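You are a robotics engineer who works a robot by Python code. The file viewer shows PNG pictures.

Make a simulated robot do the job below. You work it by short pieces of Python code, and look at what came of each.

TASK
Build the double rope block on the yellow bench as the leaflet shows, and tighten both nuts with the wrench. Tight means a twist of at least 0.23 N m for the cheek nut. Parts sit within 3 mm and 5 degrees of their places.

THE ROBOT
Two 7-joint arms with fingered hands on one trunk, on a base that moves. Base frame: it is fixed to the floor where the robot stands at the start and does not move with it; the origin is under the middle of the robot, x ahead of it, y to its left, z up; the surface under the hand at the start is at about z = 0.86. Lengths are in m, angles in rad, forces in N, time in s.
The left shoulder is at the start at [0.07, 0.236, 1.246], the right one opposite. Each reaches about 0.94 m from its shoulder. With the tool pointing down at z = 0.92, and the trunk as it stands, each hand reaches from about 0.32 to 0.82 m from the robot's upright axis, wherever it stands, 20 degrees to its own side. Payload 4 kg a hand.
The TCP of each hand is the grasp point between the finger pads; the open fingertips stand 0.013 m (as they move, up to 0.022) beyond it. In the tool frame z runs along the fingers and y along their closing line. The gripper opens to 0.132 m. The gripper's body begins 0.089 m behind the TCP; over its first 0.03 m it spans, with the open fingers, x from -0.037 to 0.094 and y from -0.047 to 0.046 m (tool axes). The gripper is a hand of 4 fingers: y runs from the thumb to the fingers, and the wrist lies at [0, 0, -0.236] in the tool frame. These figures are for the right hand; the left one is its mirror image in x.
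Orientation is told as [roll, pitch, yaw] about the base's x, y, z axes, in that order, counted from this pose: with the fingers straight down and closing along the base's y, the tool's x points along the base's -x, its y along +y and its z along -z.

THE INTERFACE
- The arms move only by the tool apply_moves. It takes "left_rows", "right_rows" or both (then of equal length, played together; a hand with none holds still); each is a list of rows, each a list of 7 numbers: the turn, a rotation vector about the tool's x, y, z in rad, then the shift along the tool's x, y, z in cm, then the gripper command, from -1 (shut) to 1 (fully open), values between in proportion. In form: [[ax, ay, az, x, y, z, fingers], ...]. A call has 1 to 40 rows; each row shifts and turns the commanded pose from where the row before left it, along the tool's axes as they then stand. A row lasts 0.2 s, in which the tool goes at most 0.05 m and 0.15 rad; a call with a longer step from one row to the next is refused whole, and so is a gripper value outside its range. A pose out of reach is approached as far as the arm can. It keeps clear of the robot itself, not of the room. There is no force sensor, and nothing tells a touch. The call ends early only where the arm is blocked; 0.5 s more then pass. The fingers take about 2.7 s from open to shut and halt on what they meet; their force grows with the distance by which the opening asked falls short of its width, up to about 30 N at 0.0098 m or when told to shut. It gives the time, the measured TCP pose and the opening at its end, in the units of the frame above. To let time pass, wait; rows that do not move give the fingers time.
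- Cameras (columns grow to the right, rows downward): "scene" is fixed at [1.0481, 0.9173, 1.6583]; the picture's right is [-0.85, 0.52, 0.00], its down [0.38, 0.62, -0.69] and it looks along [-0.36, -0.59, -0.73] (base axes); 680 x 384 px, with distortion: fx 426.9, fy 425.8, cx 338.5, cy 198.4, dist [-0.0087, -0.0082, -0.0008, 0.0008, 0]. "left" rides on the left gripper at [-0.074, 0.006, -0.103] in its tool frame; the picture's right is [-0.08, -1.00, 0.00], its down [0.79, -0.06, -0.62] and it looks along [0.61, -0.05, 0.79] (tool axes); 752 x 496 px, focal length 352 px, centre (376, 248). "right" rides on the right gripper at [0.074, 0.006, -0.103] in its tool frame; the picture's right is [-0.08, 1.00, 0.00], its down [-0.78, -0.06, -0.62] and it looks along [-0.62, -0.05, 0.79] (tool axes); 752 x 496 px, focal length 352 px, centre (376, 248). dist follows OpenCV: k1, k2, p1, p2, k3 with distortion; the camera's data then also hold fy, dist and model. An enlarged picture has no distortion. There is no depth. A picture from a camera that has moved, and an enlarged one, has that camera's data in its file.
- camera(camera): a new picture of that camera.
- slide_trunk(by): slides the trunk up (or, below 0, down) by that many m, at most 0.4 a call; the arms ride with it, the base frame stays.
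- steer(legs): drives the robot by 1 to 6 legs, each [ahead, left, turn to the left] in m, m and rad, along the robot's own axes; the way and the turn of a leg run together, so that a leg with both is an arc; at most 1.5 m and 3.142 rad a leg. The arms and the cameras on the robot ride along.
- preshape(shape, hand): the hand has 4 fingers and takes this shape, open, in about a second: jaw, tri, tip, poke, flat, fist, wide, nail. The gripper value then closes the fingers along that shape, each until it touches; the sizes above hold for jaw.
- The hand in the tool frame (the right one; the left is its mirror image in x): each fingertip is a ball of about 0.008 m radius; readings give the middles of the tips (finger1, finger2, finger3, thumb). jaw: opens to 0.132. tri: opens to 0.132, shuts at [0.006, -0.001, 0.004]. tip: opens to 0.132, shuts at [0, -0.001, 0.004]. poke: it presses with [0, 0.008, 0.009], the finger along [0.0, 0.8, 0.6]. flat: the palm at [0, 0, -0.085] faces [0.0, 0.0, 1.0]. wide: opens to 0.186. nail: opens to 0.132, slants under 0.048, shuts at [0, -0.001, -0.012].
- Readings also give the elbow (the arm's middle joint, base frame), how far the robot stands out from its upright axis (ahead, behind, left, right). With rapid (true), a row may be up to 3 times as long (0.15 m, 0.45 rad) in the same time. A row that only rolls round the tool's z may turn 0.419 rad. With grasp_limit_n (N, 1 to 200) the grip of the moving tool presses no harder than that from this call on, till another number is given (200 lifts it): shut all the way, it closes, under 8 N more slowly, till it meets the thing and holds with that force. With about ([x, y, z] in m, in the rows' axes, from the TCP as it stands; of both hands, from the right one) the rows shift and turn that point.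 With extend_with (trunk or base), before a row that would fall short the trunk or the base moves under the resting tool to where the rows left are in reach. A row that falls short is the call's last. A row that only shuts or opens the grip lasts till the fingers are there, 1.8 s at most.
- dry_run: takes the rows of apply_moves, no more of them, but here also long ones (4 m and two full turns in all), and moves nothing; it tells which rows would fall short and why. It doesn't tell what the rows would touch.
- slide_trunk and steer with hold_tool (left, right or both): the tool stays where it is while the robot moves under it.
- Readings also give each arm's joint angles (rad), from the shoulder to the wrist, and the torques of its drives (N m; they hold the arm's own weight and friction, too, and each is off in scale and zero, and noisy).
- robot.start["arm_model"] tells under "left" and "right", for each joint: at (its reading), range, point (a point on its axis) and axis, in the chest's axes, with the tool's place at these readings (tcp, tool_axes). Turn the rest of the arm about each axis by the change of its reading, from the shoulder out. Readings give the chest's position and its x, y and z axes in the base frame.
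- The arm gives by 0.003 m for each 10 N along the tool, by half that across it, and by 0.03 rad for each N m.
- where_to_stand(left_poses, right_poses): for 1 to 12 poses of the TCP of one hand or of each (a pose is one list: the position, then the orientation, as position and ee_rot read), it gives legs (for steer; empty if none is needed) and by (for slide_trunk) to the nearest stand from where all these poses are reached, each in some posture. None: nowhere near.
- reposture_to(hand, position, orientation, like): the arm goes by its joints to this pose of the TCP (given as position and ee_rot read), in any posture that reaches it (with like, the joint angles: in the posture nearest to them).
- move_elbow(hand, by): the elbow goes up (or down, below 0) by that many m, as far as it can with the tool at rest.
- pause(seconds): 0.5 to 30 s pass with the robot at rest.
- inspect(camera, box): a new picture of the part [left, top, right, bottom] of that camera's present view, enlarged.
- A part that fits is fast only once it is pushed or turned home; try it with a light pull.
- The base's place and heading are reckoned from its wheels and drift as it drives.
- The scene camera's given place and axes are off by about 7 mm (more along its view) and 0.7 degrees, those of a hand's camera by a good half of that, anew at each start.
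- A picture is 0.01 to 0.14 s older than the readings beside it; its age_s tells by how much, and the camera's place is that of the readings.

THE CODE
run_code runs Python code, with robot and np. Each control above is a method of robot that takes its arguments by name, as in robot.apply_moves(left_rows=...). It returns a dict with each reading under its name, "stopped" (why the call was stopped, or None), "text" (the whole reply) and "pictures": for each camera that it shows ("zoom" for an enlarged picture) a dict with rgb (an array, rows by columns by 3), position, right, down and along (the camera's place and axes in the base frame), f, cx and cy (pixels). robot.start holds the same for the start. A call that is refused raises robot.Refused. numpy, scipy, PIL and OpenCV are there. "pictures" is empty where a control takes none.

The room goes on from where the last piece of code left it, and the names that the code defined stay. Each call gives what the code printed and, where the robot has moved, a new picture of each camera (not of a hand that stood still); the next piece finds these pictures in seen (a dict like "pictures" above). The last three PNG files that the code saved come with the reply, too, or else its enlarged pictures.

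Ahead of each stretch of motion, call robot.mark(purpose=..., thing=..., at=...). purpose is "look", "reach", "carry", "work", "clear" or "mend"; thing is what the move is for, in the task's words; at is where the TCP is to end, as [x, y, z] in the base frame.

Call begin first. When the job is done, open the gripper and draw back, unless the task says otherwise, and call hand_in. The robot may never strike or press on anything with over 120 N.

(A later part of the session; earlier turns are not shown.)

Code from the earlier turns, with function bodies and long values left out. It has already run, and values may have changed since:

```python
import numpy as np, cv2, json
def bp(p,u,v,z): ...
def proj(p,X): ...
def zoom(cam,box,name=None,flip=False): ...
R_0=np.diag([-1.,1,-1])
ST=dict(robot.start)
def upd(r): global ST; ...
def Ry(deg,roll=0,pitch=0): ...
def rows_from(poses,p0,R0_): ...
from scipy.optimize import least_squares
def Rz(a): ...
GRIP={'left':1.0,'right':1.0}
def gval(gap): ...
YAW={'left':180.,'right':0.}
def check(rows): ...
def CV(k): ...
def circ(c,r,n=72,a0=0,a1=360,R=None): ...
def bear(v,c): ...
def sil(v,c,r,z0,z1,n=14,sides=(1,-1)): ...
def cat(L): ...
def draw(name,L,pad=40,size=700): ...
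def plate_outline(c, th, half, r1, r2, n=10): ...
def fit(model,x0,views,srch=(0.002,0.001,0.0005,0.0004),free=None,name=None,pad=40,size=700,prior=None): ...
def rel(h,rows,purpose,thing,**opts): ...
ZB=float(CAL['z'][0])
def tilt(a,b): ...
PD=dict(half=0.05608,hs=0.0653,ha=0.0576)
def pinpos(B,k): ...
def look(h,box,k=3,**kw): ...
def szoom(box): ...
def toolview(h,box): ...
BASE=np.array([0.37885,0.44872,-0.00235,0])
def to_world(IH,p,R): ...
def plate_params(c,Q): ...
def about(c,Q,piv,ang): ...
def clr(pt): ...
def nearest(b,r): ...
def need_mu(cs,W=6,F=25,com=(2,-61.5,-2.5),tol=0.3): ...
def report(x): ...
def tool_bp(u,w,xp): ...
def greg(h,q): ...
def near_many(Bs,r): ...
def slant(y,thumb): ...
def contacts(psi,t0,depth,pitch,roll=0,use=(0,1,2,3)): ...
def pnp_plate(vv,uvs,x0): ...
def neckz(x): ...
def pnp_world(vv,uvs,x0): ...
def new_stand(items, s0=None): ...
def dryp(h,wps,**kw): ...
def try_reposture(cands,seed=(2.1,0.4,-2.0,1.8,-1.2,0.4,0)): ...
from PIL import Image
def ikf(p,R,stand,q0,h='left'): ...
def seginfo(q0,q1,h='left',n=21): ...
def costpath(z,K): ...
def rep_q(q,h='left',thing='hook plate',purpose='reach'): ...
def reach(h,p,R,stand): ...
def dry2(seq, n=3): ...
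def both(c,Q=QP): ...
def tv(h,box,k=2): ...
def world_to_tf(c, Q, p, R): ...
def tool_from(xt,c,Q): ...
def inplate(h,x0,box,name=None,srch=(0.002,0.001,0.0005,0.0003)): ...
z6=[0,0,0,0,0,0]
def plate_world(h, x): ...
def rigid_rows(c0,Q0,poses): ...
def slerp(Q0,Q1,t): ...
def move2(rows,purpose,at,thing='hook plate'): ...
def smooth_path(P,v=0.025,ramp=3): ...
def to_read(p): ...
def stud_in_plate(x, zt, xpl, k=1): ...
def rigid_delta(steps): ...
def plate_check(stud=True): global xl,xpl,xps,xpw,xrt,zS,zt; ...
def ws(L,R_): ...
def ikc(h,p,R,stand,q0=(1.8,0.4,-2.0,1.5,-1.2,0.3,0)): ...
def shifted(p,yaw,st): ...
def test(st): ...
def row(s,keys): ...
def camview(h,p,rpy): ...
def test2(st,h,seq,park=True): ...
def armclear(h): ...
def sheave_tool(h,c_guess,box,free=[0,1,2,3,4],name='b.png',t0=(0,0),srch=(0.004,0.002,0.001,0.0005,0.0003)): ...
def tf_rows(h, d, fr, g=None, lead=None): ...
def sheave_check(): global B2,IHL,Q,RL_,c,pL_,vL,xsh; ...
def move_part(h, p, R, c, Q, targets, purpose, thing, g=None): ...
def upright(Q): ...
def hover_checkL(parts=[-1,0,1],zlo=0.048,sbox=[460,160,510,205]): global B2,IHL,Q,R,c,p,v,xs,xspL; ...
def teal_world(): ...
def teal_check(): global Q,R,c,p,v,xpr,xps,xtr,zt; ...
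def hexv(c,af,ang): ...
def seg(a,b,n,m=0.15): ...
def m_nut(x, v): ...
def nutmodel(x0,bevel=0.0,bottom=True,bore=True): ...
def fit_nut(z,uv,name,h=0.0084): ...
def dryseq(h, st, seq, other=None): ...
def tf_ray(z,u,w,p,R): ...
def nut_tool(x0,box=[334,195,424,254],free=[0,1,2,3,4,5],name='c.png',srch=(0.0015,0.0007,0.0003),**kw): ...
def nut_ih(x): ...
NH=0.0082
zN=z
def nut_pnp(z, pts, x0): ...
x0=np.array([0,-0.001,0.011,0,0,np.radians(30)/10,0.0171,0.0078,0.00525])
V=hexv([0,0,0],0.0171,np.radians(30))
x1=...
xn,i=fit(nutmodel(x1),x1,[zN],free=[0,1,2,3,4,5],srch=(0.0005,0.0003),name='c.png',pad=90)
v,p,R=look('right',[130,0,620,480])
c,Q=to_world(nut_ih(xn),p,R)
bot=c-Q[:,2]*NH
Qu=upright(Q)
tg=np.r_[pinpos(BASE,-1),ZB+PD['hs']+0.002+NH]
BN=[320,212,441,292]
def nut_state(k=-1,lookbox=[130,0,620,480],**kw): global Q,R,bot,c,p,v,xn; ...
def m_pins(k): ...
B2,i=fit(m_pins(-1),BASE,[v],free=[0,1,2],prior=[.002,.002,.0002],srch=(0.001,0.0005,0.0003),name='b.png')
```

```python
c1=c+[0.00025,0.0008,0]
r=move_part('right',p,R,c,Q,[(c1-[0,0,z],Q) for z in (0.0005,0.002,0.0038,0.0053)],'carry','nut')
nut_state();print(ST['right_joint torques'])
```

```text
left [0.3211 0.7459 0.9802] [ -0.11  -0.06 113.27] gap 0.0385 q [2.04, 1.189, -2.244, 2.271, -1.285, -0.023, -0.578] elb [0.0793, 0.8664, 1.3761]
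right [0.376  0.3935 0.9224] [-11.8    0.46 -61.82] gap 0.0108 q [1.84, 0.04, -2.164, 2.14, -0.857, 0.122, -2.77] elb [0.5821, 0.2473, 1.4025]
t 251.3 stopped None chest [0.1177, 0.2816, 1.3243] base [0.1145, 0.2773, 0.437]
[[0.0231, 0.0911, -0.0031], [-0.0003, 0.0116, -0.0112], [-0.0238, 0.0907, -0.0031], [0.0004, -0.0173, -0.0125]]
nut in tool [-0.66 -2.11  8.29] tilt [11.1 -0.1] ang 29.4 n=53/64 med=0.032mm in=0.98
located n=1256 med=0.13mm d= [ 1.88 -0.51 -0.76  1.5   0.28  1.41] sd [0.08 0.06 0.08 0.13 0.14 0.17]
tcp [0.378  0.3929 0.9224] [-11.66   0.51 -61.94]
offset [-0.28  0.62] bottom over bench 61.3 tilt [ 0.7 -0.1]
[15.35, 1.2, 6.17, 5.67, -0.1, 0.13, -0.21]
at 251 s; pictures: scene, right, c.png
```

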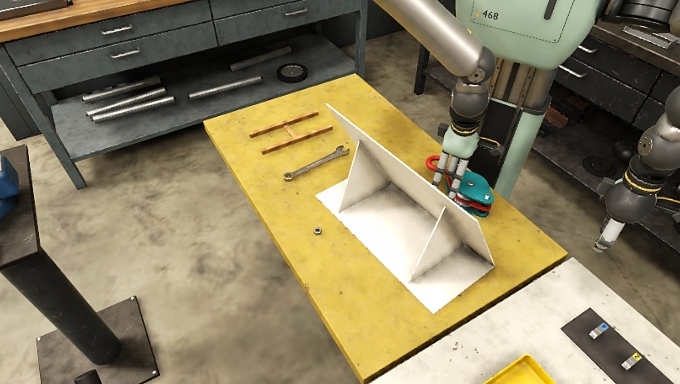

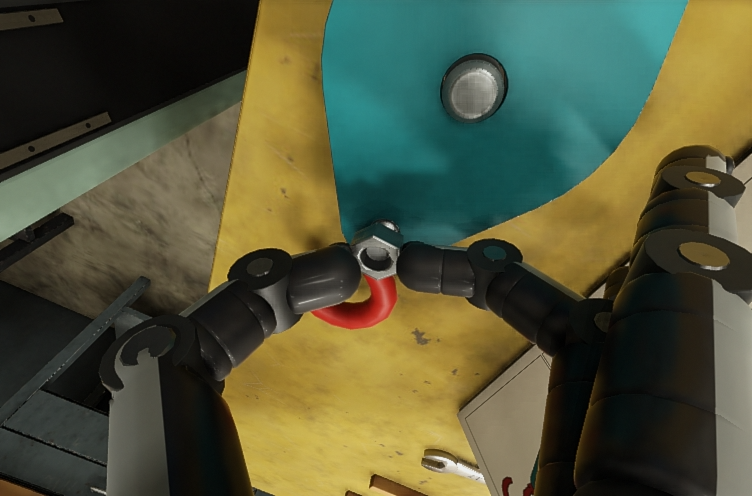

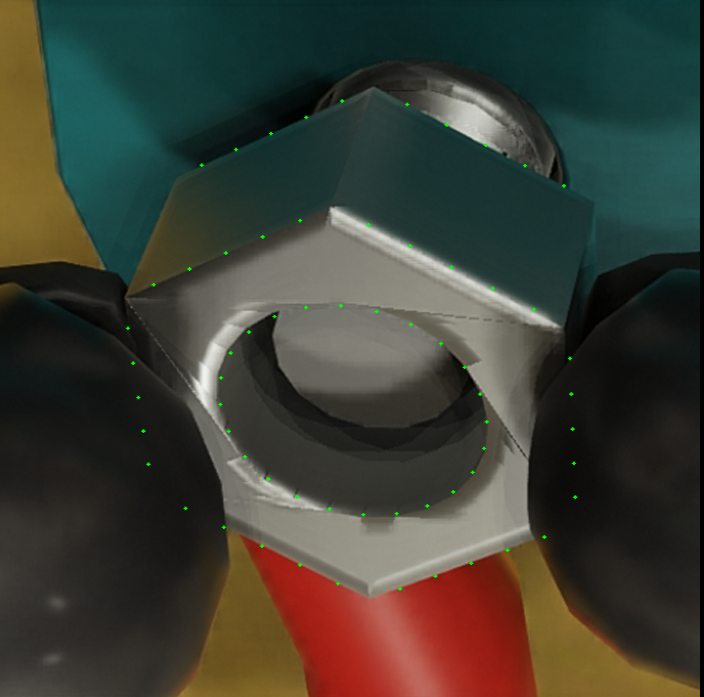

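```python
r=rel('right',[z6+[gval(0.030)]],'clear','nut')
nut_state(srch=(0.003,0.0015,0.0007,0.0003));Image.fromarray(szoom([435,155,475,190])['rgb']).save('b.png')
```

```text
left [0.3211 0.7456 0.9803] [ -0.11  -0.06 113.27] gap 0.0385 q [2.04, 1.19, -2.244, 2.271, -1.285, -0.023, -0.579] elb [0.0781, 0.8649, 1.3774]
right [0.375  0.3924 0.9228] [-11.8    0.34 -61.82] gap 0.0291 q [1.84, 0.042, -2.166, 2.14, -0.857, 0.12, -2.772] elb [0.5821, 0.2473, 1.4025]
t 252.9 stopped None chest [0.1176, 0.2812, 1.3243] base [0.1145, 0.2772, 0.437]
[[0.023, 0.0991, -0.0091], [0.0, 0.0229, -0.0113], [-0.023, 0.1027, -0.0115], [0.0, -0.0246, -0.0115]]
nut in tool [-1.44 -2.13  8.55] tilt [12.  -0.6] ang 29.9 n=63/64 med=0.043mm in=1.00
located n=1030 med=0.14mm d= [ 0.72 -0.47  0.14 -0.49  1.43  1.14] sd [0.08 0.06 0.08 0.13 0.14 0.18]
tcp [0.3784 0.392  0.9219] [-11.69   0.48 -61.99]
offset [-0.1   0.39] bottom over bench 61.01 tilt [-0.3 -0.1]
at 253 s; pictures: scene, right, c.png, b.png
```

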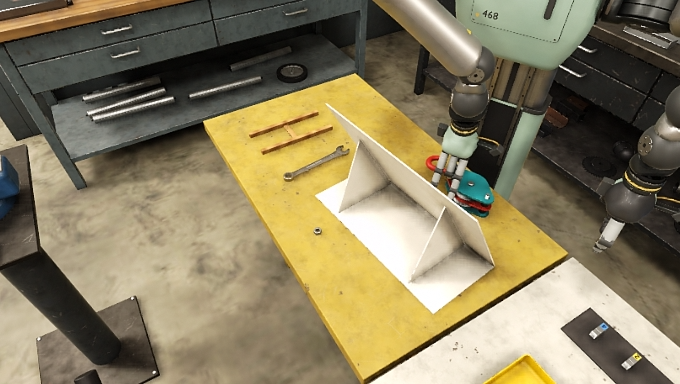

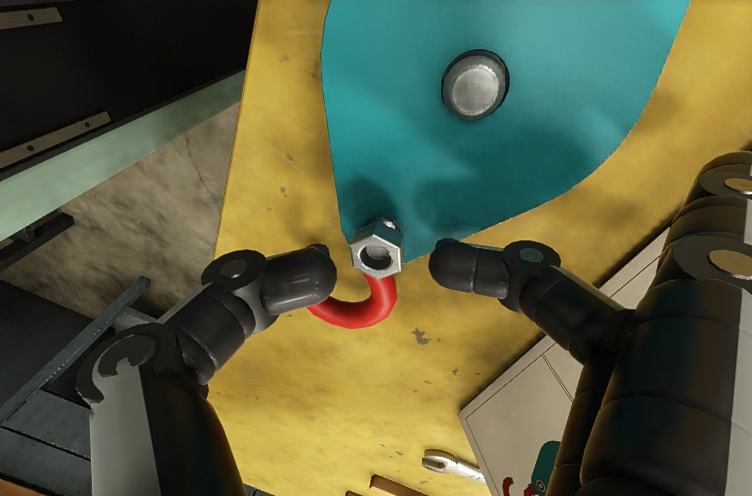

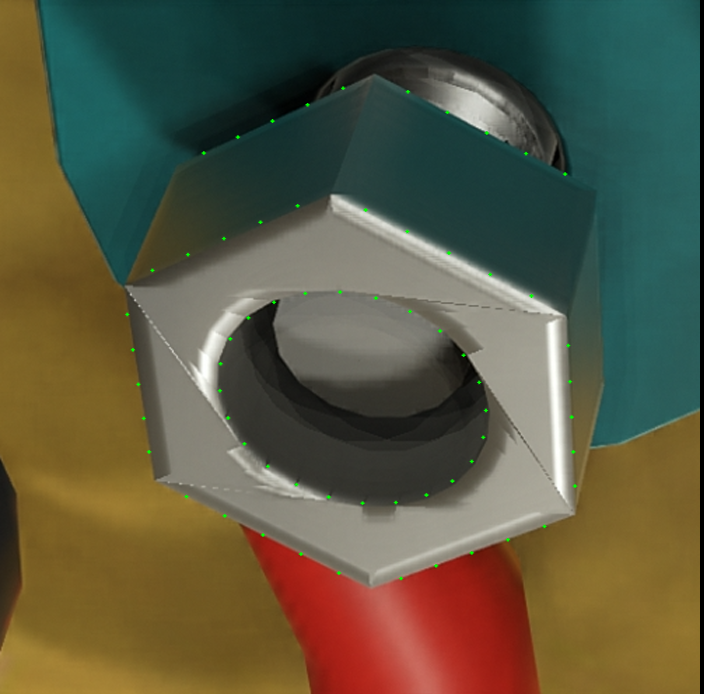

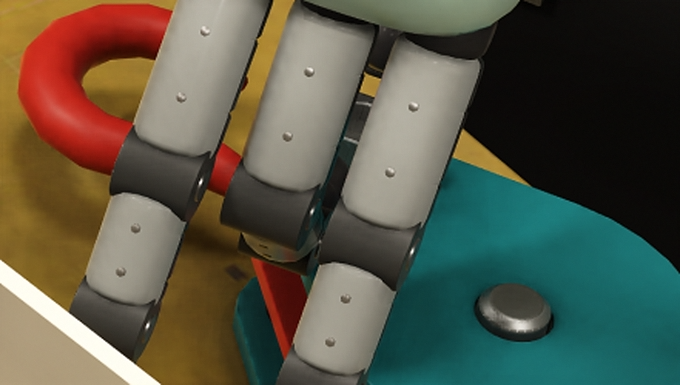

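```python
S1=pinpos(BASE,-1)+[-0.0001,0.0002]
R1=Ry(298);t1=np.r_[S1,ZB+0.079]
ps=[(p+(t1-p)*a,slerp(R,R1,b),GRIP['right']) for a,b in ((0.4,0.3),(0.8,0.75),(1,1))]
r=rel('right',rows_from(ps,p,R),'reach','nut')
r=upd(robot.preshape(shape='tip',hand='right'));GRIP['right']=1.0;print(ST['right_fingertips'])
v,p,R=look('right',[130,0,620,480])
def nut_guess(cw,ang,p,R):
    c0,Q0=world_to_tf(np.array(cw),Rz(ang),p,R);return np.r_[plate_params(c0,Q0),0.0171,0.0078,0.00525]
xn=nut_guess([*S1,ZB+0.061+NH],np.radians(298+30),p,R);BN=[320,190,441,270];nut_state()
```

```text
left [0.3214 0.7456 0.9803] [ -0.11  -0.06 113.27] gap 0.0385 q [2.04, 1.189, -2.244, 2.271, -1.285, -0.023, -0.578] elb [0.0802, 0.8666, 1.3792]
right [0.374  0.3947 0.9414] [ -0.17   0.17 -62.05] gap 0.0298 q [1.911, -0.035, -2.115, 2.276, -0.929, -0.07, -2.574] elb [0.5619, 0.2691, 1.4251]
t 254.1 stopped None chest [0.1176, 0.2812, 1.3243] base [0.1145, 0.2772, 0.437]
[[0.0233, 0.1021, -0.0117], [0.0, 0.0229, -0.0113], [-0.0225, 0.1027, -0.0123], [0.0, -0.0246, -0.0115]]
[[0.0233, 0.1021, -0.0117], [-0.0001, 0.0735, 0.0056], [-0.0225, 0.1027, -0.0123], [0.0001, -0.0727, 0.0051]]
located n=1450 med=0.14mm d= [ 1.36  0.32 -0.05 -0.16 -1.11  2.42] sd [0.06 0.05 0.07 0.13 0.11 0.14]
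tcp [0.3775 0.3936 0.9406] [ -0.26   0.06 -62.02]
nut in tool [ 0.49 -0.36 -9.83] tilt [-0.   0.3] ang 29.7 n=64/64 med=0.049mm in=0.98
located n=1511 med=0.14mm d= [ 1.35  0.3  -0.09 -0.21 -1.17  2.46] sd [0.06 0.05 0.07 0.13 0.11 0.13]
tcp [0.3775 0.3936 0.9406] [ -0.26   0.06 -62.02]
offset [-0.28  0.35] bottom over bench 61.06 tilt [ 0.4 -0.2]
at 255 s; pictures: scene, right, c.png
```

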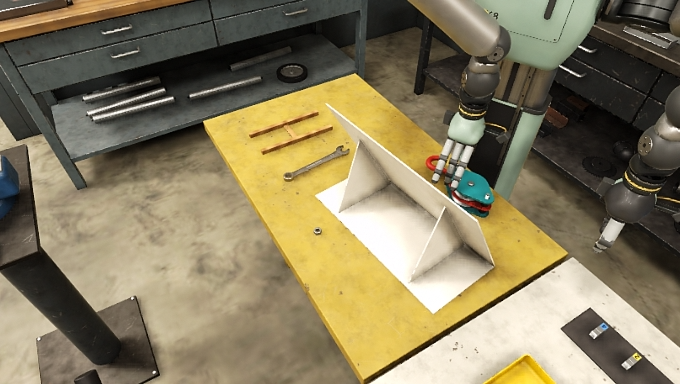

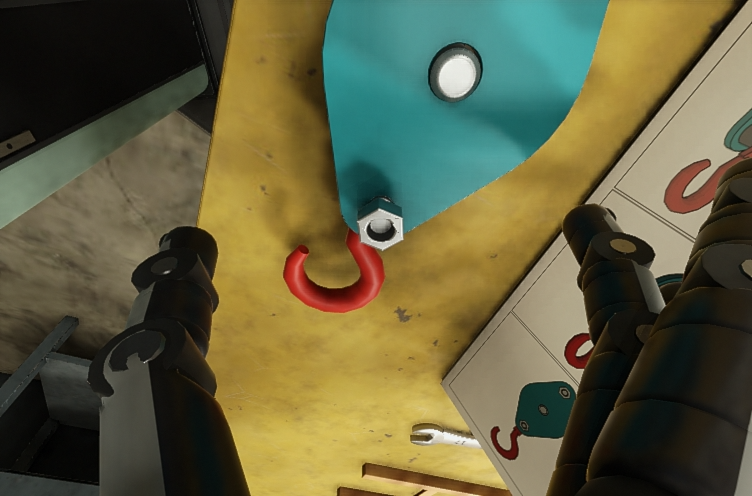

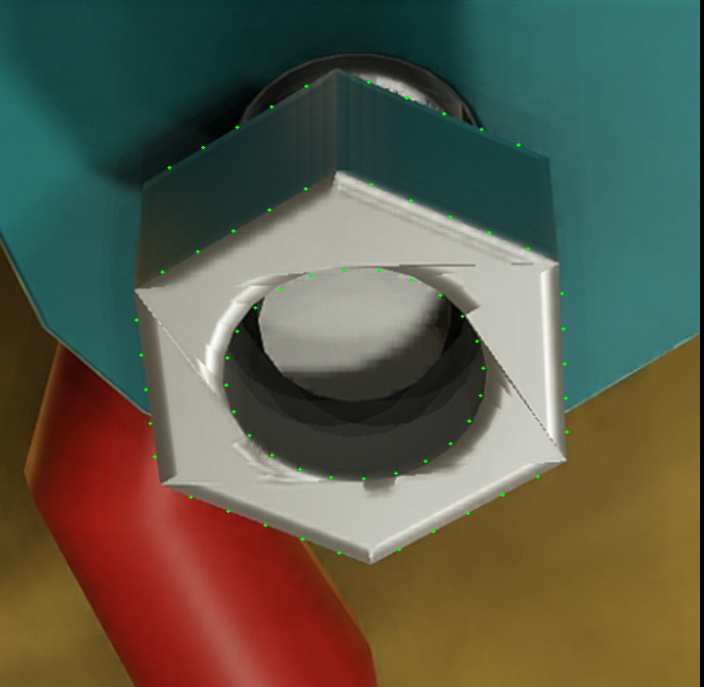

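```python
GO=gval(0.027);GC=gval(0.008)
d=R_0@np.array([0.00045,-0.00035,-0.0098])*100
rows=[[0,0,0,*(d*f),g] for f,g in zip([0.1,0.1,0.1,0.1,0.15,0.15,0.15,0.15],np.linspace(0.6,GO,8))]+[z6+[GC]]
r=rel('right',rows,'reach','nut',grasp_limit_n=6)
xn[:3]=[0,0,0];BN=[320,205,441,285];nut_state()
```

```text
left [0.3212 0.7456 0.9803] [ -0.11  -0.06 113.27] gap 0.0385 q [2.04, 1.189, -2.244, 2.271, -1.285, -0.023, -0.578] elb [0.0802, 0.8666, 1.3792]
right [0.3736 0.3946 0.9313] [ -0.17   0.06 -62.05] gap 0.0131 q [1.887, -0.044, -2.136, 2.262, -0.923, -0.093, -2.583] elb [0.5644, 0.2705, 1.4179]
t 258.3 stopped None chest [0.1176, 0.2812, 1.3243] base [0.1145, 0.2772, 0.437]
[[0.0228, 0.093, -0.0035], [0.0001, 0.0123, 0.0054], [-0.0237, 0.0931, -0.004], [0.0003, -0.0168, 0.0033]]
nut in tool [-0.24 -0.61  0.92] tilt [-0.2  0.5] ang 29.6 n=55/64 med=0.025mm in=1.00
located n=769 med=0.12mm d= [ 0.92 -0.66 -0.37 -0.58  0.22  0.97] sd [0.08 0.07 0.1  0.19 0.18 0.19]
tcp [0.3779 0.3932 0.9301] [ -0.21   0.05 -62.01]
offset [-0.36  0.56] bottom over bench 61.34 tilt [ 0.6 -0.3]
at 258 s; pictures: scene, right, c.png
```

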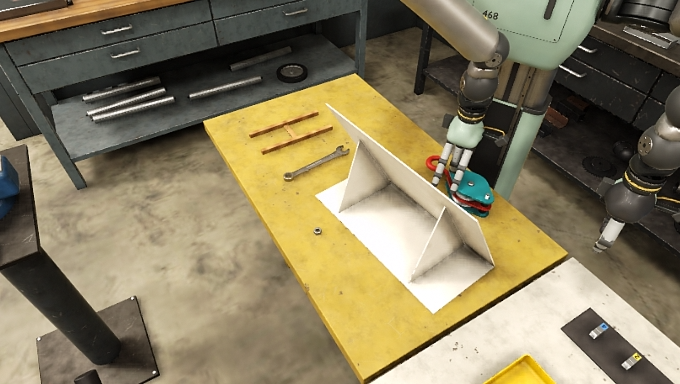

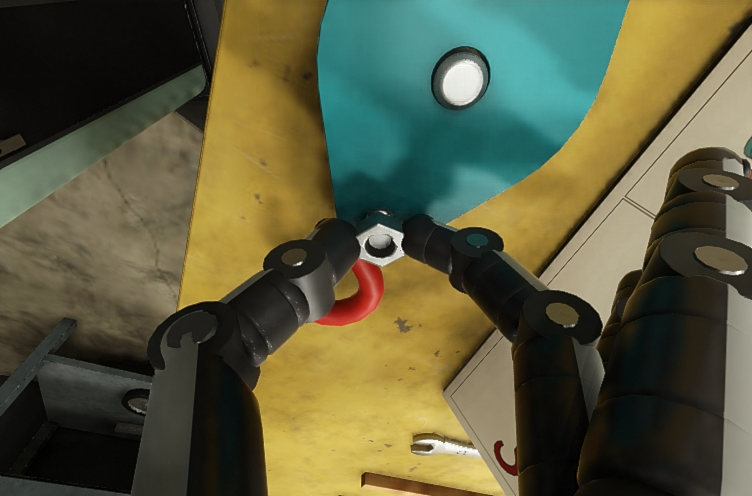

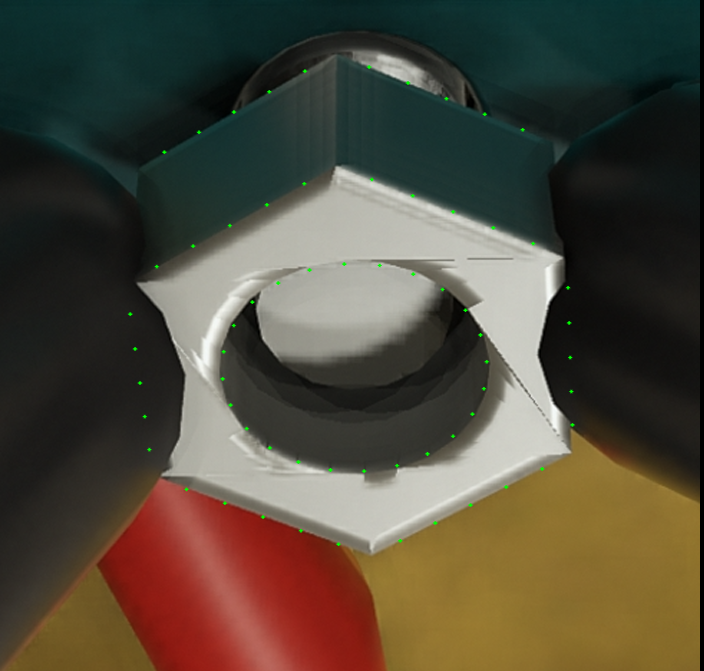

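```python
def roll_rows(deg,dz=0,g=None,dxy=(0,0)):
    a=np.radians(deg);n=int(np.ceil(abs(a)/0.41));w=np.ones(n)
    if n>=4: n+=1;w=np.r_[0.5,np.ones(n-2),0.5]
    w=w/w.sum();g=GRIP['right'] if g is None else g
    return [[0,0,float(a*f),0,0,float(dz*100*f),float(g)] for f in w]
rows=roll_rows(300,0.0013);print(len(rows),check({'right_rows':rows}))
try: r=rel('right',rows,'work','nut')
except robot.Refused as ex: print(ex)
print(YAW);nut_state();print(ST['right_joint torques'])
```

```text
14 every row is in reach
left [0.3215 0.7458 0.9804] [ -0.11  -0.06 113.27] gap 0.0385 q [2.049, 1.19, -2.241, 2.274, -1.292, -0.014, -0.576] elb [0.0751, 0.8644, 1.3743]
right [0.3732 0.3947 0.9288] [-0.06  0.17 -2.06] gap 0.0135 q [1.674, 0.068, -1.95, 2.25, -1.211, -0.147, 2.604] elb [0.5927, 0.2469, 1.3451]
t 261.5 stopped None chest [0.1174, 0.2816, 1.3223] base [0.1145, 0.2773, 0.437]
[[0.0236, 0.0864, 0.0001], [0.0001, 0.0123, 0.0054], [-0.0238, 0.0778, 0.0036], [0.0003, -0.0168, 0.0033]]
{'left': np.float64(113.27375609736376), 'right': np.float64(-2.0626480624709633)}
nut in tool [-1.29 -0.41  2.  ] tilt [0.1 4.3] ang 31.6 n=51/64 med=0.037mm in=0.88
located n=41 med=0.20mm d= [ 1.26  0.43 -1.24  0.41 -0.1   1.  ] sd [0.34 0.38 0.32 1.19 1.39 1.32]
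tcp [0.3776 0.3934 0.929 ] [-0.16  0.17 -2.07]
offset [-1.93  0.39] bottom over bench 61.31 tilt [ 4.4 -0.1]
[15.01, -0.96, 7.9, 6.2, -0.43, -0.11, -0.18]
at 262 s; pictures: scene, right, c.png
```

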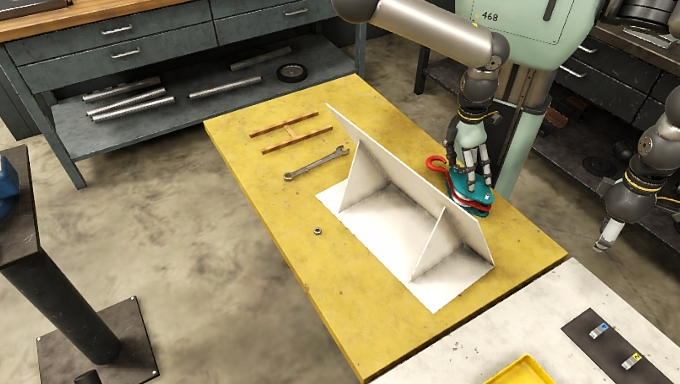

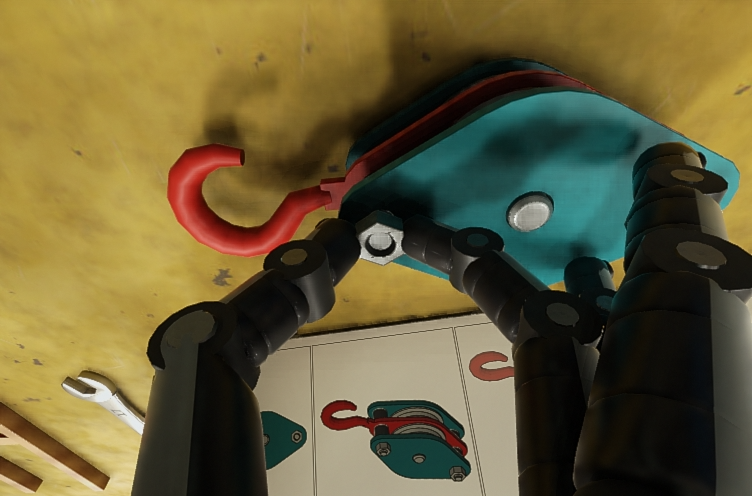

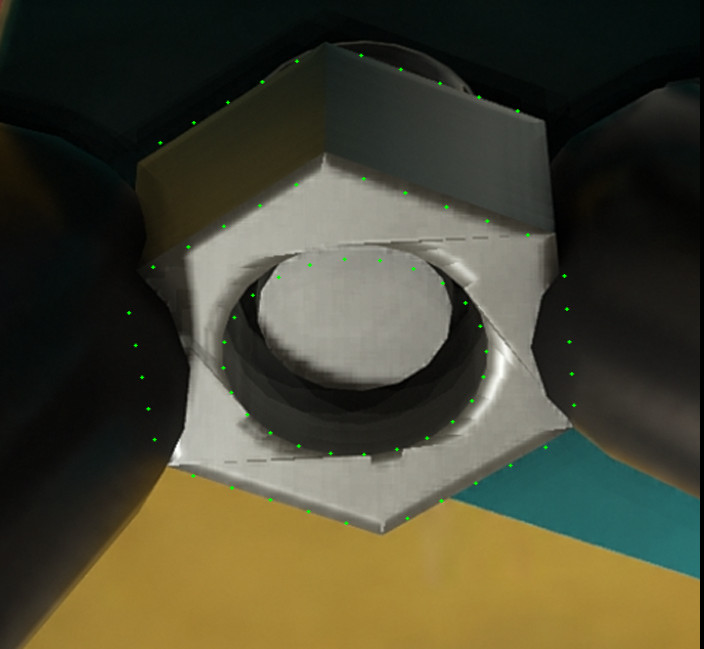

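```python
def nutstud(x0):
    # x: stud axis x,y ; nut top z ; nut top over stud top ; angle/10
    base=nutmodel([x0[0],x0[1],x0[2],0,0,x0[4],0.0171,0.0078,0.00525])
    def m(x,v):
        P,T=base([x[0],x[1],x[2],0,0,x[4],0.0171,0.0078,0.00525],v);b=bear(v,[x[0],x[1],0])
        P2,T2=circ([x[0],x[1],x[2]-x[3]],0.00398,24,b+90,b+270)
        return np.vstack([P,P2]),np.vstack([T,T2])
    return m
def score(i): return float(i.split('in=')[1])*int(i[2:].split('/')[0])-float(i.split('med=')[1][:5])*100
def nut_depth(xg,box=[320,205,441,285],angs=(0,),dzs=(-0.001,0,0.001),name='c.png'):
    z=toolview('right',box);out=[]
    for a in angs:
        for dz in dzs:
            x0=np.array(xg,float)+[0,0,dz,dz,np.radians(a)/10]
            x,i=fit(nutstud(x0),x0,[z],srch=(0.0012,0.0006,0.0003,0.00015));out.append((score(i),x,i))
    _,x,i=max(out,key=lambda a:a[0]);draw(name,[(z,nutstud(x)(x,z)[0])],90,700)
    print('axis',np.round(x[:2]*1000,2),'top z',round(x[2]*1000,2),'nut top over stud top',round(x[3]*1000,2),'ang',round(float(np.degrees(x[4]*10)),1),i,'-> gap to cheek',round((x[3]+PD['hs']-NH-0.053)*1000,2));return x
xd=nut_depth([-0.0005,-0.0004,0.001,0.003,np.radians(30)/10],angs=(0,4))
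```

```text
axis [-0.58 -0.42] top z 0.59 nut top over stud top 2.57 ang 32.4 n=76/88 med=0.033mm in=1.00 -> gap to cheek 6.67
at 262 s; pictures: c.png
```

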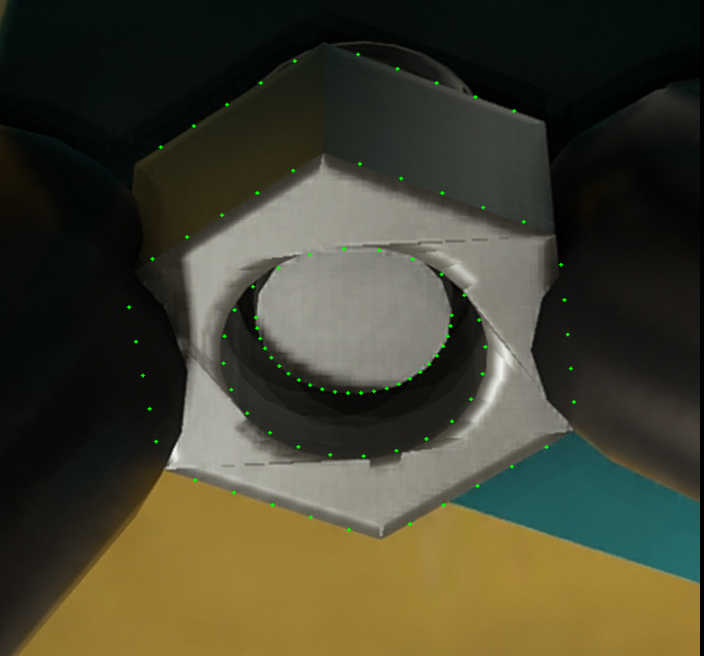

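```python
def regrip(back,dz=0.0,dxy=(0,0),limit=6):
    rr=roll_rows(-back,dz,GO)
    if dxy[0] or dxy[1]: rr=[[0,0,0,*(R_0@np.array([dxy[0],dxy[1],0])*100),GO]]+rr
    return rel('right',[z6+[GO]]+rr+[z6+[GC]],'work','nut',grasp_limit_n=limit)
def stroke(deg=300,dz=0.0):
    global xd
    r=rel('right',roll_rows(deg,dz),'work','nut')
    adv=deg/360*0.0015;xd=nut_depth([xd[0],xd[1],xd[2]-adv+dz,xd[3]-adv,np.radians(31)/10],angs=(0,5),dzs=(0,0.0007));return r
for k in range(2):
    r=regrip(300+np.degrees(xd[4]*10)-30-0.5)
    xd=nut_depth([-xd[0]*0,0,xd[2],xd[3],np.radians(30)/10],dzs=(0,),name='a.png')
    if abs(np.degrees(xd[4]*10)-30)>8 or np.abs(xd[:2]).max()>0.002: break
    r=stroke(300,0.0003)
    if r['stopped'] or abs(np.degrees(xd[4]*10)-30)>12: break
```

```text
left [0.3211 0.7456 0.9803] [ -0.11  -0.06 113.27] gap 0.0385 q [2.051, 1.19, -2.241, 2.274, -1.293, -0.014, -0.576] elb [0.0751, 0.8644, 1.3743]
right [0.3732 0.3942 0.9285] [ -0.23   0.   -60.16] gap 0.014 q [2.03, -0.138, -2.239, 2.276, -0.728, -0.058, -2.571] elb [0.5305, 0.2897, 1.4547]
t 267.2 stopped None chest [0.1171, 0.2817, 1.3221] base [0.1145, 0.2772, 0.437]
[[0.0227, 0.0946, -0.0053], [-0.0001, 0.0134, 0.0049], [-0.0232, 0.0918, -0.0042], [-0.0012, -0.0151, 0.0029]]
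axis [-0.28 -0.07] top z 1.02 nut top over stud top 2.59 ang 30.6 n=78/88 med=0.022mm in=1.00 -> gap to cheek 6.69
left [0.321  0.7455 0.9803] [ -0.11  -0.06 113.27] gap 0.0385 q [2.046, 1.19, -2.243, 2.272, -1.288, -0.019, -0.578] elb [0.0792, 0.8663, 1.3759]
right [0.3736 0.3939 0.9293] [ 0.11 -0.11 -0.29] gap 0.0137 q [1.674, 0.063, -1.96, 2.248, -1.203, -0.159, 2.578] elb [0.5914, 0.2477, 1.3495]
t 270.6 stopped None chest [0.118, 0.2801, 1.323] base [0.1145, 0.2772, 0.437]
[[0.0235, 0.0778, 0.0037], [-0.0001, 0.0134, 0.0049], [-0.0222, 0.0778, 0.0029], [-0.0001, -0.0168, 0.0038]]
axis [-0.36 -0.53] top z 0.09 nut top over stud top 1.3 ang 34.0 n=77/88 med=0.021mm in=1.00 -> gap to cheek 5.4
left [0.321  0.7456 0.9803] [ -0.11  -0.06 113.27] gap 0.0385 q [2.042, 1.189, -2.244, 2.271, -1.285, -0.023, -0.578] elb [0.0803, 0.8673, 1.376]
right [0.3735 0.3941 0.93  ] [  0.06   0.11 -56.61] gap 0.0139 q [2.019, -0.145, -2.239, 2.272, -0.735, -0.068, -2.63] elb [0.5339, 0.2921, 1.4551]
t 276.3 stopped None chest [0.1161, 0.2811, 1.3241] base [0.1145, 0.2772, 0.437]
[[0.0234, 0.0961, -0.0063], [-0.0001, 0.0134, 0.0049], [-0.0228, 0.096, -0.0057], [0.0001, -0.0164, 0.0042]]
axis [0.16 0.18] top z -0.64 nut top over stud top 1.3 ang 30.4 n=76/88 med=0.031mm in=1.00 -> gap to cheek 5.4
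left [0.321  0.7455 0.9802] [ -0.11  -0.06 113.27] gap 0.0385 q [2.037, 1.189, -2.246, 2.269, -1.281, -0.026, -0.579] elb [0.0798, 0.8674, 1.3783]
right [0.3737 0.3937 0.9297] [-0.23  0.11  3.15] gap 0.0124 q [1.665, 0.061, -1.962, 2.241, -1.208, -0.159, 2.513] elb [0.5908, 0.2464, 1.3449]
t 279.6 stopped None chest [0.1173, 0.2822, 1.327] base [0.1144, 0.2772, 0.437]
[[0.0235, 0.0783, 0.004], [-0.0001, 0.0134, 0.0049], [-0.023, 0.0779, 0.0048], [0.0001, -0.0164, 0.0042]]
axis [-0.34  0.28] top z -1.62 nut top over stud top 0.07 ang 33.3 n=79/88 med=0.024mm in=1.00 -> gap to cheek 4.17
at 280 s; pictures: scene, right, a.png, c.png
```

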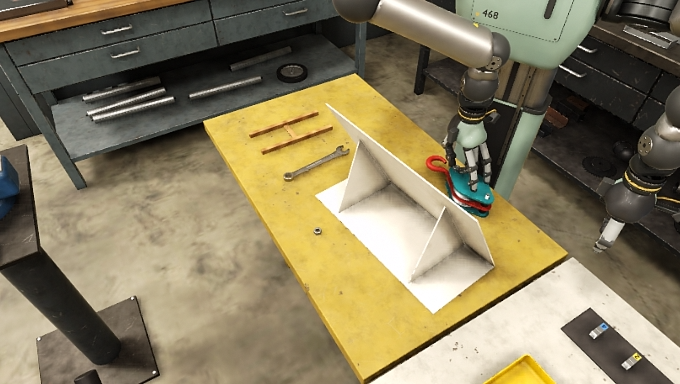

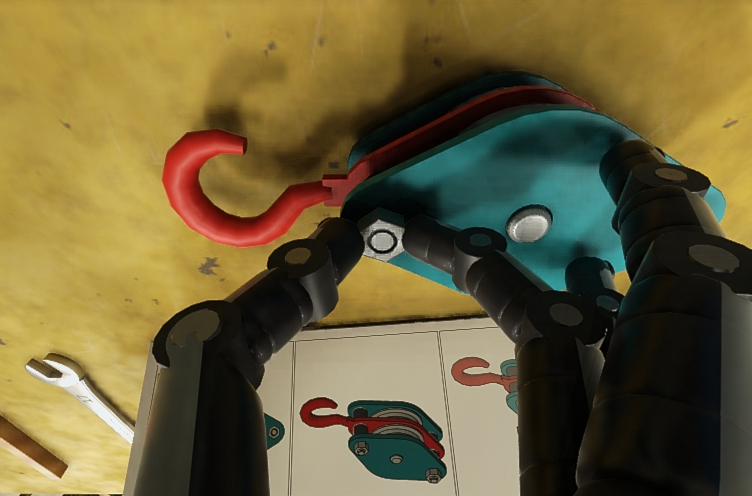

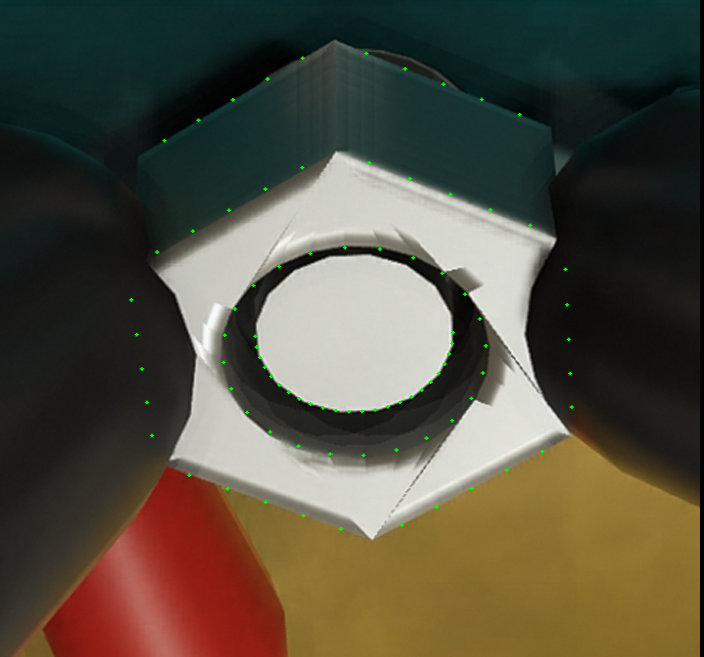

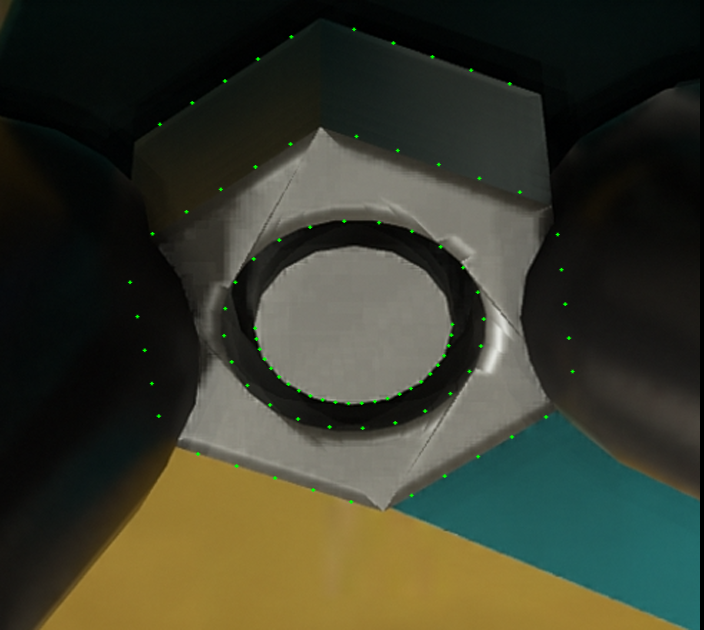

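```python
def tcp_h(): return PD['hs']+xd[3]-xd[2]
def cycle(zt,deg=300,back=300):
    global xd
    dz=tcp_h()-zt;dz=float(np.clip(dz,-0.001,0.0015))
    r=regrip(back+np.degrees(xd[4]*10)-30-0.5,dz)
    xd=nut_depth([0,0,xd[2]+dz,xd[3],np.radians(30)/10],dzs=(0,),name='a.png');print('TCP over bench',round(tcp_h()*1000,1))
    if abs(np.degrees(xd[4]*10)-30)>8 or np.abs(xd[:2]).max()>0.002: return False
    r=stroke(deg,0.0002);print('TCP over bench',round(tcp_h()*1000,1),ST['right_joint torques'])
    return not(r['stopped'] or abs(np.degrees(xd[4]*10)-30)>12)
for zt_ in (0.0662,0.0656):
    if not cycle(zt_): break
```

```text
left [0.3211 0.7456 0.9803] [ -0.11  -0.06 113.27] gap 0.0385 q [2.046, 1.189, -2.243, 2.272, -1.288, -0.017, -0.576] elb [0.0767, 0.8678, 1.376]
right [0.3731 0.3947 0.9287] [  0.06  -0.11 -53.92] gap 0.0138 q [2.032, -0.154, -2.248, 2.274, -0.717, -0.066, -2.672] elb [0.5291, 0.2957, 1.4554]
t 285.3 stopped None chest [0.117, 0.2818, 1.3236] base [0.1145, 0.2772, 0.437]
[[0.0233, 0.0955, -0.0062], [-0.0001, 0.0134, 0.0049], [-0.0222, 0.095, -0.0059], [0.0002, -0.0158, 0.0033]]
axis [ 0.2  -0.19] top z -0.61 nut top over stud top 0.06 ang 30.6 n=77/88 med=0.023mm in=1.00 -> gap to cheek 4.16
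TCP over bench 66.0
left [0.3211 0.7455 0.9804] [ -0.11  -0.06 113.27] gap 0.0385 q [2.049, 1.192, -2.241, 2.274, -1.292, -0.014, -0.576] elb [0.0769, 0.8661, 1.3709]
right [0.3729 0.3943 0.9285] [ 0.17 -0.11  5.79] gap 0.0127 q [1.681, 0.059, -1.962, 2.253, -1.199, -0.157, 2.477] elb [0.5876, 0.2483, 1.348]
t 288.7 stopped None chest [0.1181, 0.2804, 1.3214] base [0.1145, 0.2772, 0.437]
[[0.0229, 0.0786, 0.0031], [-0.0001, 0.0134, 0.0049], [-0.0228, 0.0873, 0.0001], [0.0008, -0.0163, 0.0041]]
axis [-0.25  0.  ] top z -1.63 nut top over stud top -1.16 ang 32.9 n=75/88 med=0.029mm in=1.00 -> gap to cheek 2.94
TCP over bench 65.8 [15.41, -0.88, 9.11, 5.19, 0.17, -0.61, -0.14]
left [0.321  0.7455 0.9804] [ -0.11  -0.06 113.27] gap 0.0385 q [2.044, 1.189, -2.244, 2.272, -1.286, -0.019, -0.578] elb [0.081, 0.8659, 1.3757]
right [0.3732 0.3925 0.9286] [  0.11  -0.11 -51.74] gap 0.0146 q [2.033, -0.157, -2.253, 2.272, -0.712, -0.065, -2.712] elb [0.5262, 0.295, 1.4565]
t 294.6 stopped None chest [0.1169, 0.2809, 1.3242] base [0.1145, 0.2772, 0.437]
[[0.023, 0.0914, -0.0035], [-0.0002, 0.0146, 0.0056], [-0.0228, 0.0873, 0.0001], [-0.0001, -0.0155, 0.0025]]
axis [1.12 0.36] top z -3.66 nut top over stud top -1.73 ang 30.6 n=68/88 med=0.022mm in=1.00 -> gap to cheek 2.37
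TCP over bench 67.2
left [0.3209 0.7456 0.9801] [  0.06  -0.06 113.16] gap 0.0385 q [2.039, 1.189, -2.246, 2.269, -1.281, -0.026, -0.579] elb [0.0783, 0.8664, 1.3767]
right [0.3736 0.3924 0.9289] [-0.17  0.06  8.19] gap 0.0128 q [1.674, 0.056, -1.972, 2.241, -1.196, -0.159, 2.426] elb [0.5911, 0.2473, 1.3496]
t 297.9 stopped None chest [0.1161, 0.2808, 1.3261] base [0.1144, 0.2772, 0.437]
[[0.0225, 0.0877, -0.0001], [-0.0002, 0.0146, 0.0056], [-0.0235, 0.0837, 0.0025], [-0.0002, -0.0152, 0.0043]]
axis [-0.74  0.44] top z -3.17 nut top over stud top -2.36 ang 33.8 n=73/88 med=0.025mm in=1.00 -> gap to cheek 1.74
TCP over bench 66.1 [15.23, -0.33, 8.9, 5.72, 0.31, -0.44, -0.18]
at 298 s; pictures: scene, right, a.png, c.png
```

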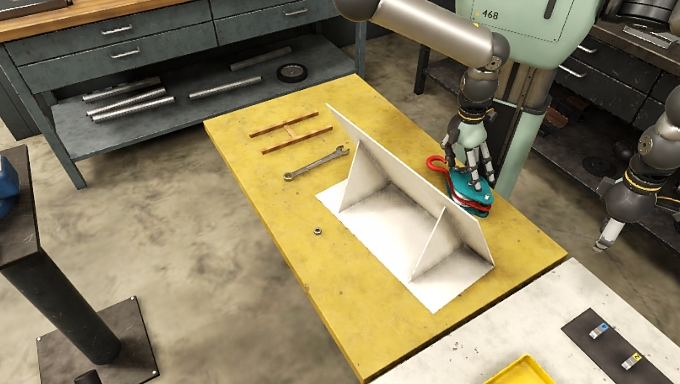

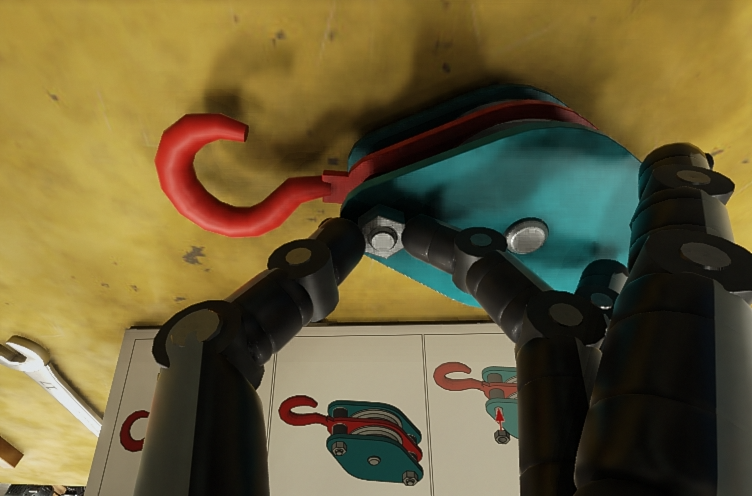

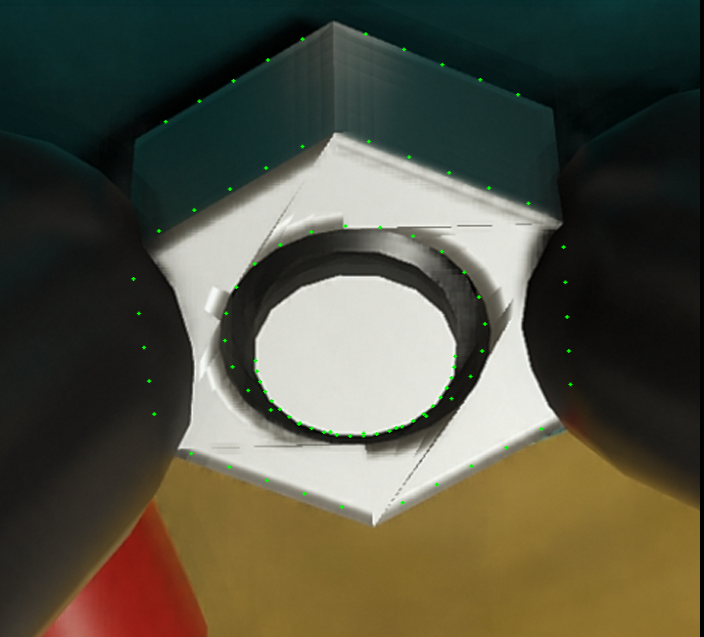

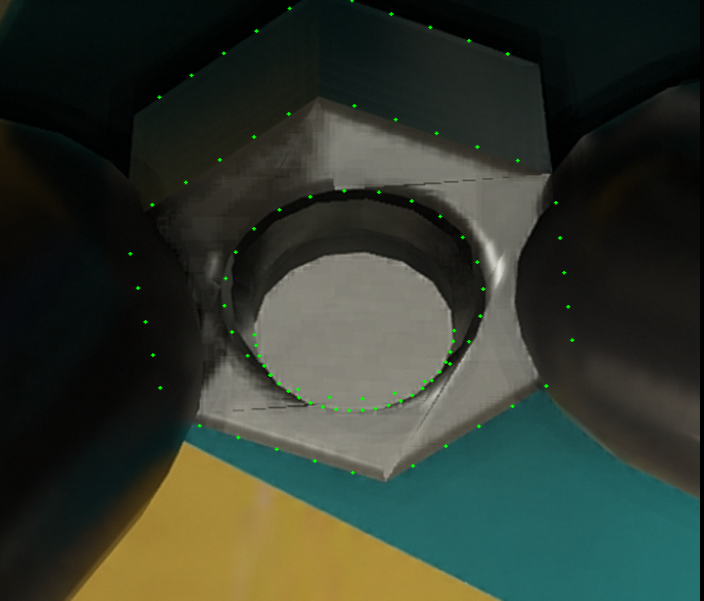

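```python
BD=[320,198,441,278]
def regrip(back,dz=0.0,dxy=(0,0),limit=6):
    rr=roll_rows(-back,dz,GO)
    if dxy[0] or dxy[1]:
        a=np.radians(np.sign(-back)*min(8,abs(back)/4));rr=[[0,0,float(a),*[float(u) for u in R_0@np.array([dxy[0],dxy[1],0])*100],GO]]+roll_rows(-back-np.degrees(a),dz,GO)
    return rel('right',[z6+[GO]]+rr+[z6+[GC]],'work','nut',grasp_limit_n=limit)
def stroke(deg=300,dz=0.0,angs=(0,5)):
    global xd
    r=rel('right',roll_rows(deg,dz),'work','nut')
    adv=deg/360*0.0015;xd=nut_depth([xd[0],xd[1],xd[2]-adv+dz,xd[3]-adv,np.radians(31)/10],box=BD,angs=angs,dzs=(0,0.0007));return r
def cycle(zt,deg=300,back=300,angs=(0,5)):
    global xd
    dz=float(np.clip(tcp_h()-zt,-0.001,0.0015));dxy=xd[:2]*0.9 if np.abs(xd[:2]).max()>0.0006 else (0,0)
    r=regrip(back+np.degrees(xd[4]*10)-30-0.5,dz,dxy)
    xd=nut_depth([0,0,xd[2]+dz,xd[3],np.radians(30)/10],box=BD,dzs=(0,),name='a.png');print('TCP over bench',round(tcp_h()*1000,1))
    if abs(np.degrees(xd[4]*10)-30)>8 or np.abs(xd[:2]).max()>0.002: return False
    r=stroke(deg,0.0002,angs);print('TCP over bench',round(tcp_h()*1000,1),ST['right_joint torques'])
    return not(r['stopped'] or abs(np.degrees(xd[4]*10)-30)>12)
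print(cycle(0.0657))
```

```text
left [0.3211 0.7457 0.9803] [ -0.06  -0.06 113.16] gap 0.0385 q [2.046, 1.189, -2.243, 2.272, -1.288, -0.019, -0.576] elb [0.0788, 0.8684, 1.3759]
right [0.3728 0.3944 0.9282] [  0.     0.11 -48.53] gap 0.0094 q [2.03, -0.152, -2.244, 2.274, -0.721, -0.065, -2.768] elb [0.5284, 0.2943, 1.4563]
t 303.8 stopped None chest [0.1168, 0.2812, 1.323] base [0.1145, 0.2773, 0.437]
[[0.0229, 0.0997, -0.0102], [-0.0001, 0.0102, 0.0038], [-0.0233, 0.1008, -0.0098], [-0.0004, -0.01, 0.0029]]
axis [ 5.04 -0.6 ] top z -10.28 nut top over stud top -1.97 ang 32.3 n=22/88 med=0.045mm in=1.00 -> gap to cheek 2.13
TCP over bench 73.6
False
at 304 s; pictures: scene, right, a.png
```

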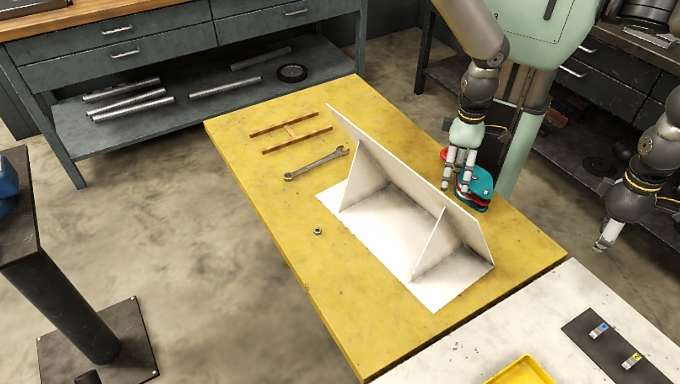

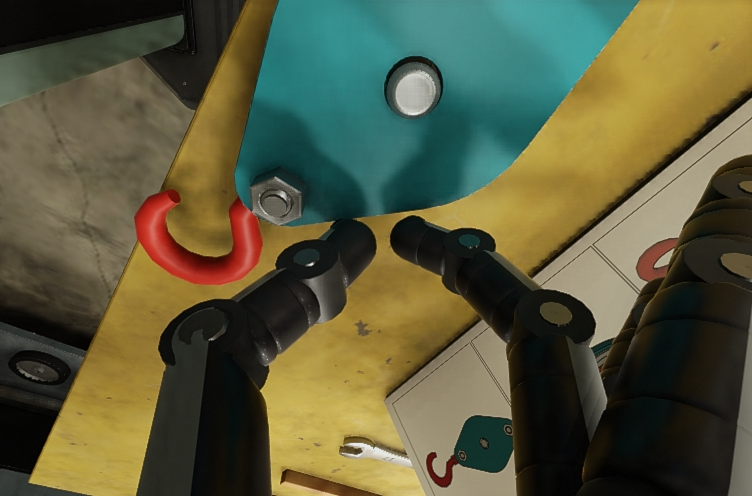

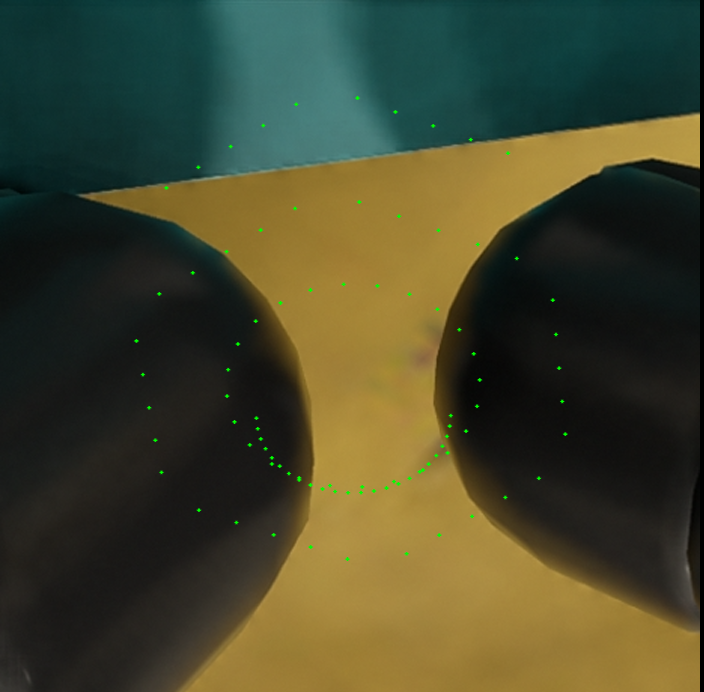

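```python
v,p,R=look('right',[130,0,650,480])
ca=bp(v,(415-130)*3,92*3,ZB+PD['ha']);cs=bp(v,(274-130)*3,206*3,ZB+PD['hs']);print(ca,cs,np.linalg.norm((ca-cs)[:2]))
u=(ca-cs)[:2];th=np.arctan2(-u[0],u[1]);BASE0=BASE.copy()
def m_top(x,v):
    L=[circ([x[0],x[1],ZB+x[3]+PD['ha']],0.0059,24),plate_outline(np.array([x[0],x[1],ZB+x[3]+0.053]),x[2]*10,PD['half'],0.0428,0.0167)]
    for k in(-1,1): L.append(circ([*pinpos(x,k),ZB+x[3]+PD['hs']],0.00398,24))
    return cat(L)
Bn,i=fit(m_top,[ca[0],ca[1],th/10,0],[v],free=[0,1,2],srch=(0.002,0.001,0.0005),name='a.png');print(Bn*1000,i,np.degrees(Bn[2]*10),(Bn-BASE0)*1000)
zS=szoom([420,135,520,225]);Image.fromarray(zS['rgb']).save('b.png')
Image.fromarray(zoom('left',[200,290,400,450])['rgb']).save('c.png')
```

```text
located n=436 med=0.13mm d= [ 1.58  0.08 -0.19  0.13 -0.35  1.44] sd [0.19 0.13 0.24 0.43 0.53 0.3 ]
tcp [0.3765 0.3935 0.9281] [  0.01   0.   -48.5 ]
[0.3544 0.4383 0.9191] [0.3385 0.3844 0.9268] 0.05623733721247473
[354.5668 438.1699 -28.5373   0.    ] n=91/152 med=0.092mm in=0.82 -16.35068406636736 [-24.3197 -10.5347 -26.1487   0.    ]
at 304 s; pictures: a.png, b.png, c.png
```

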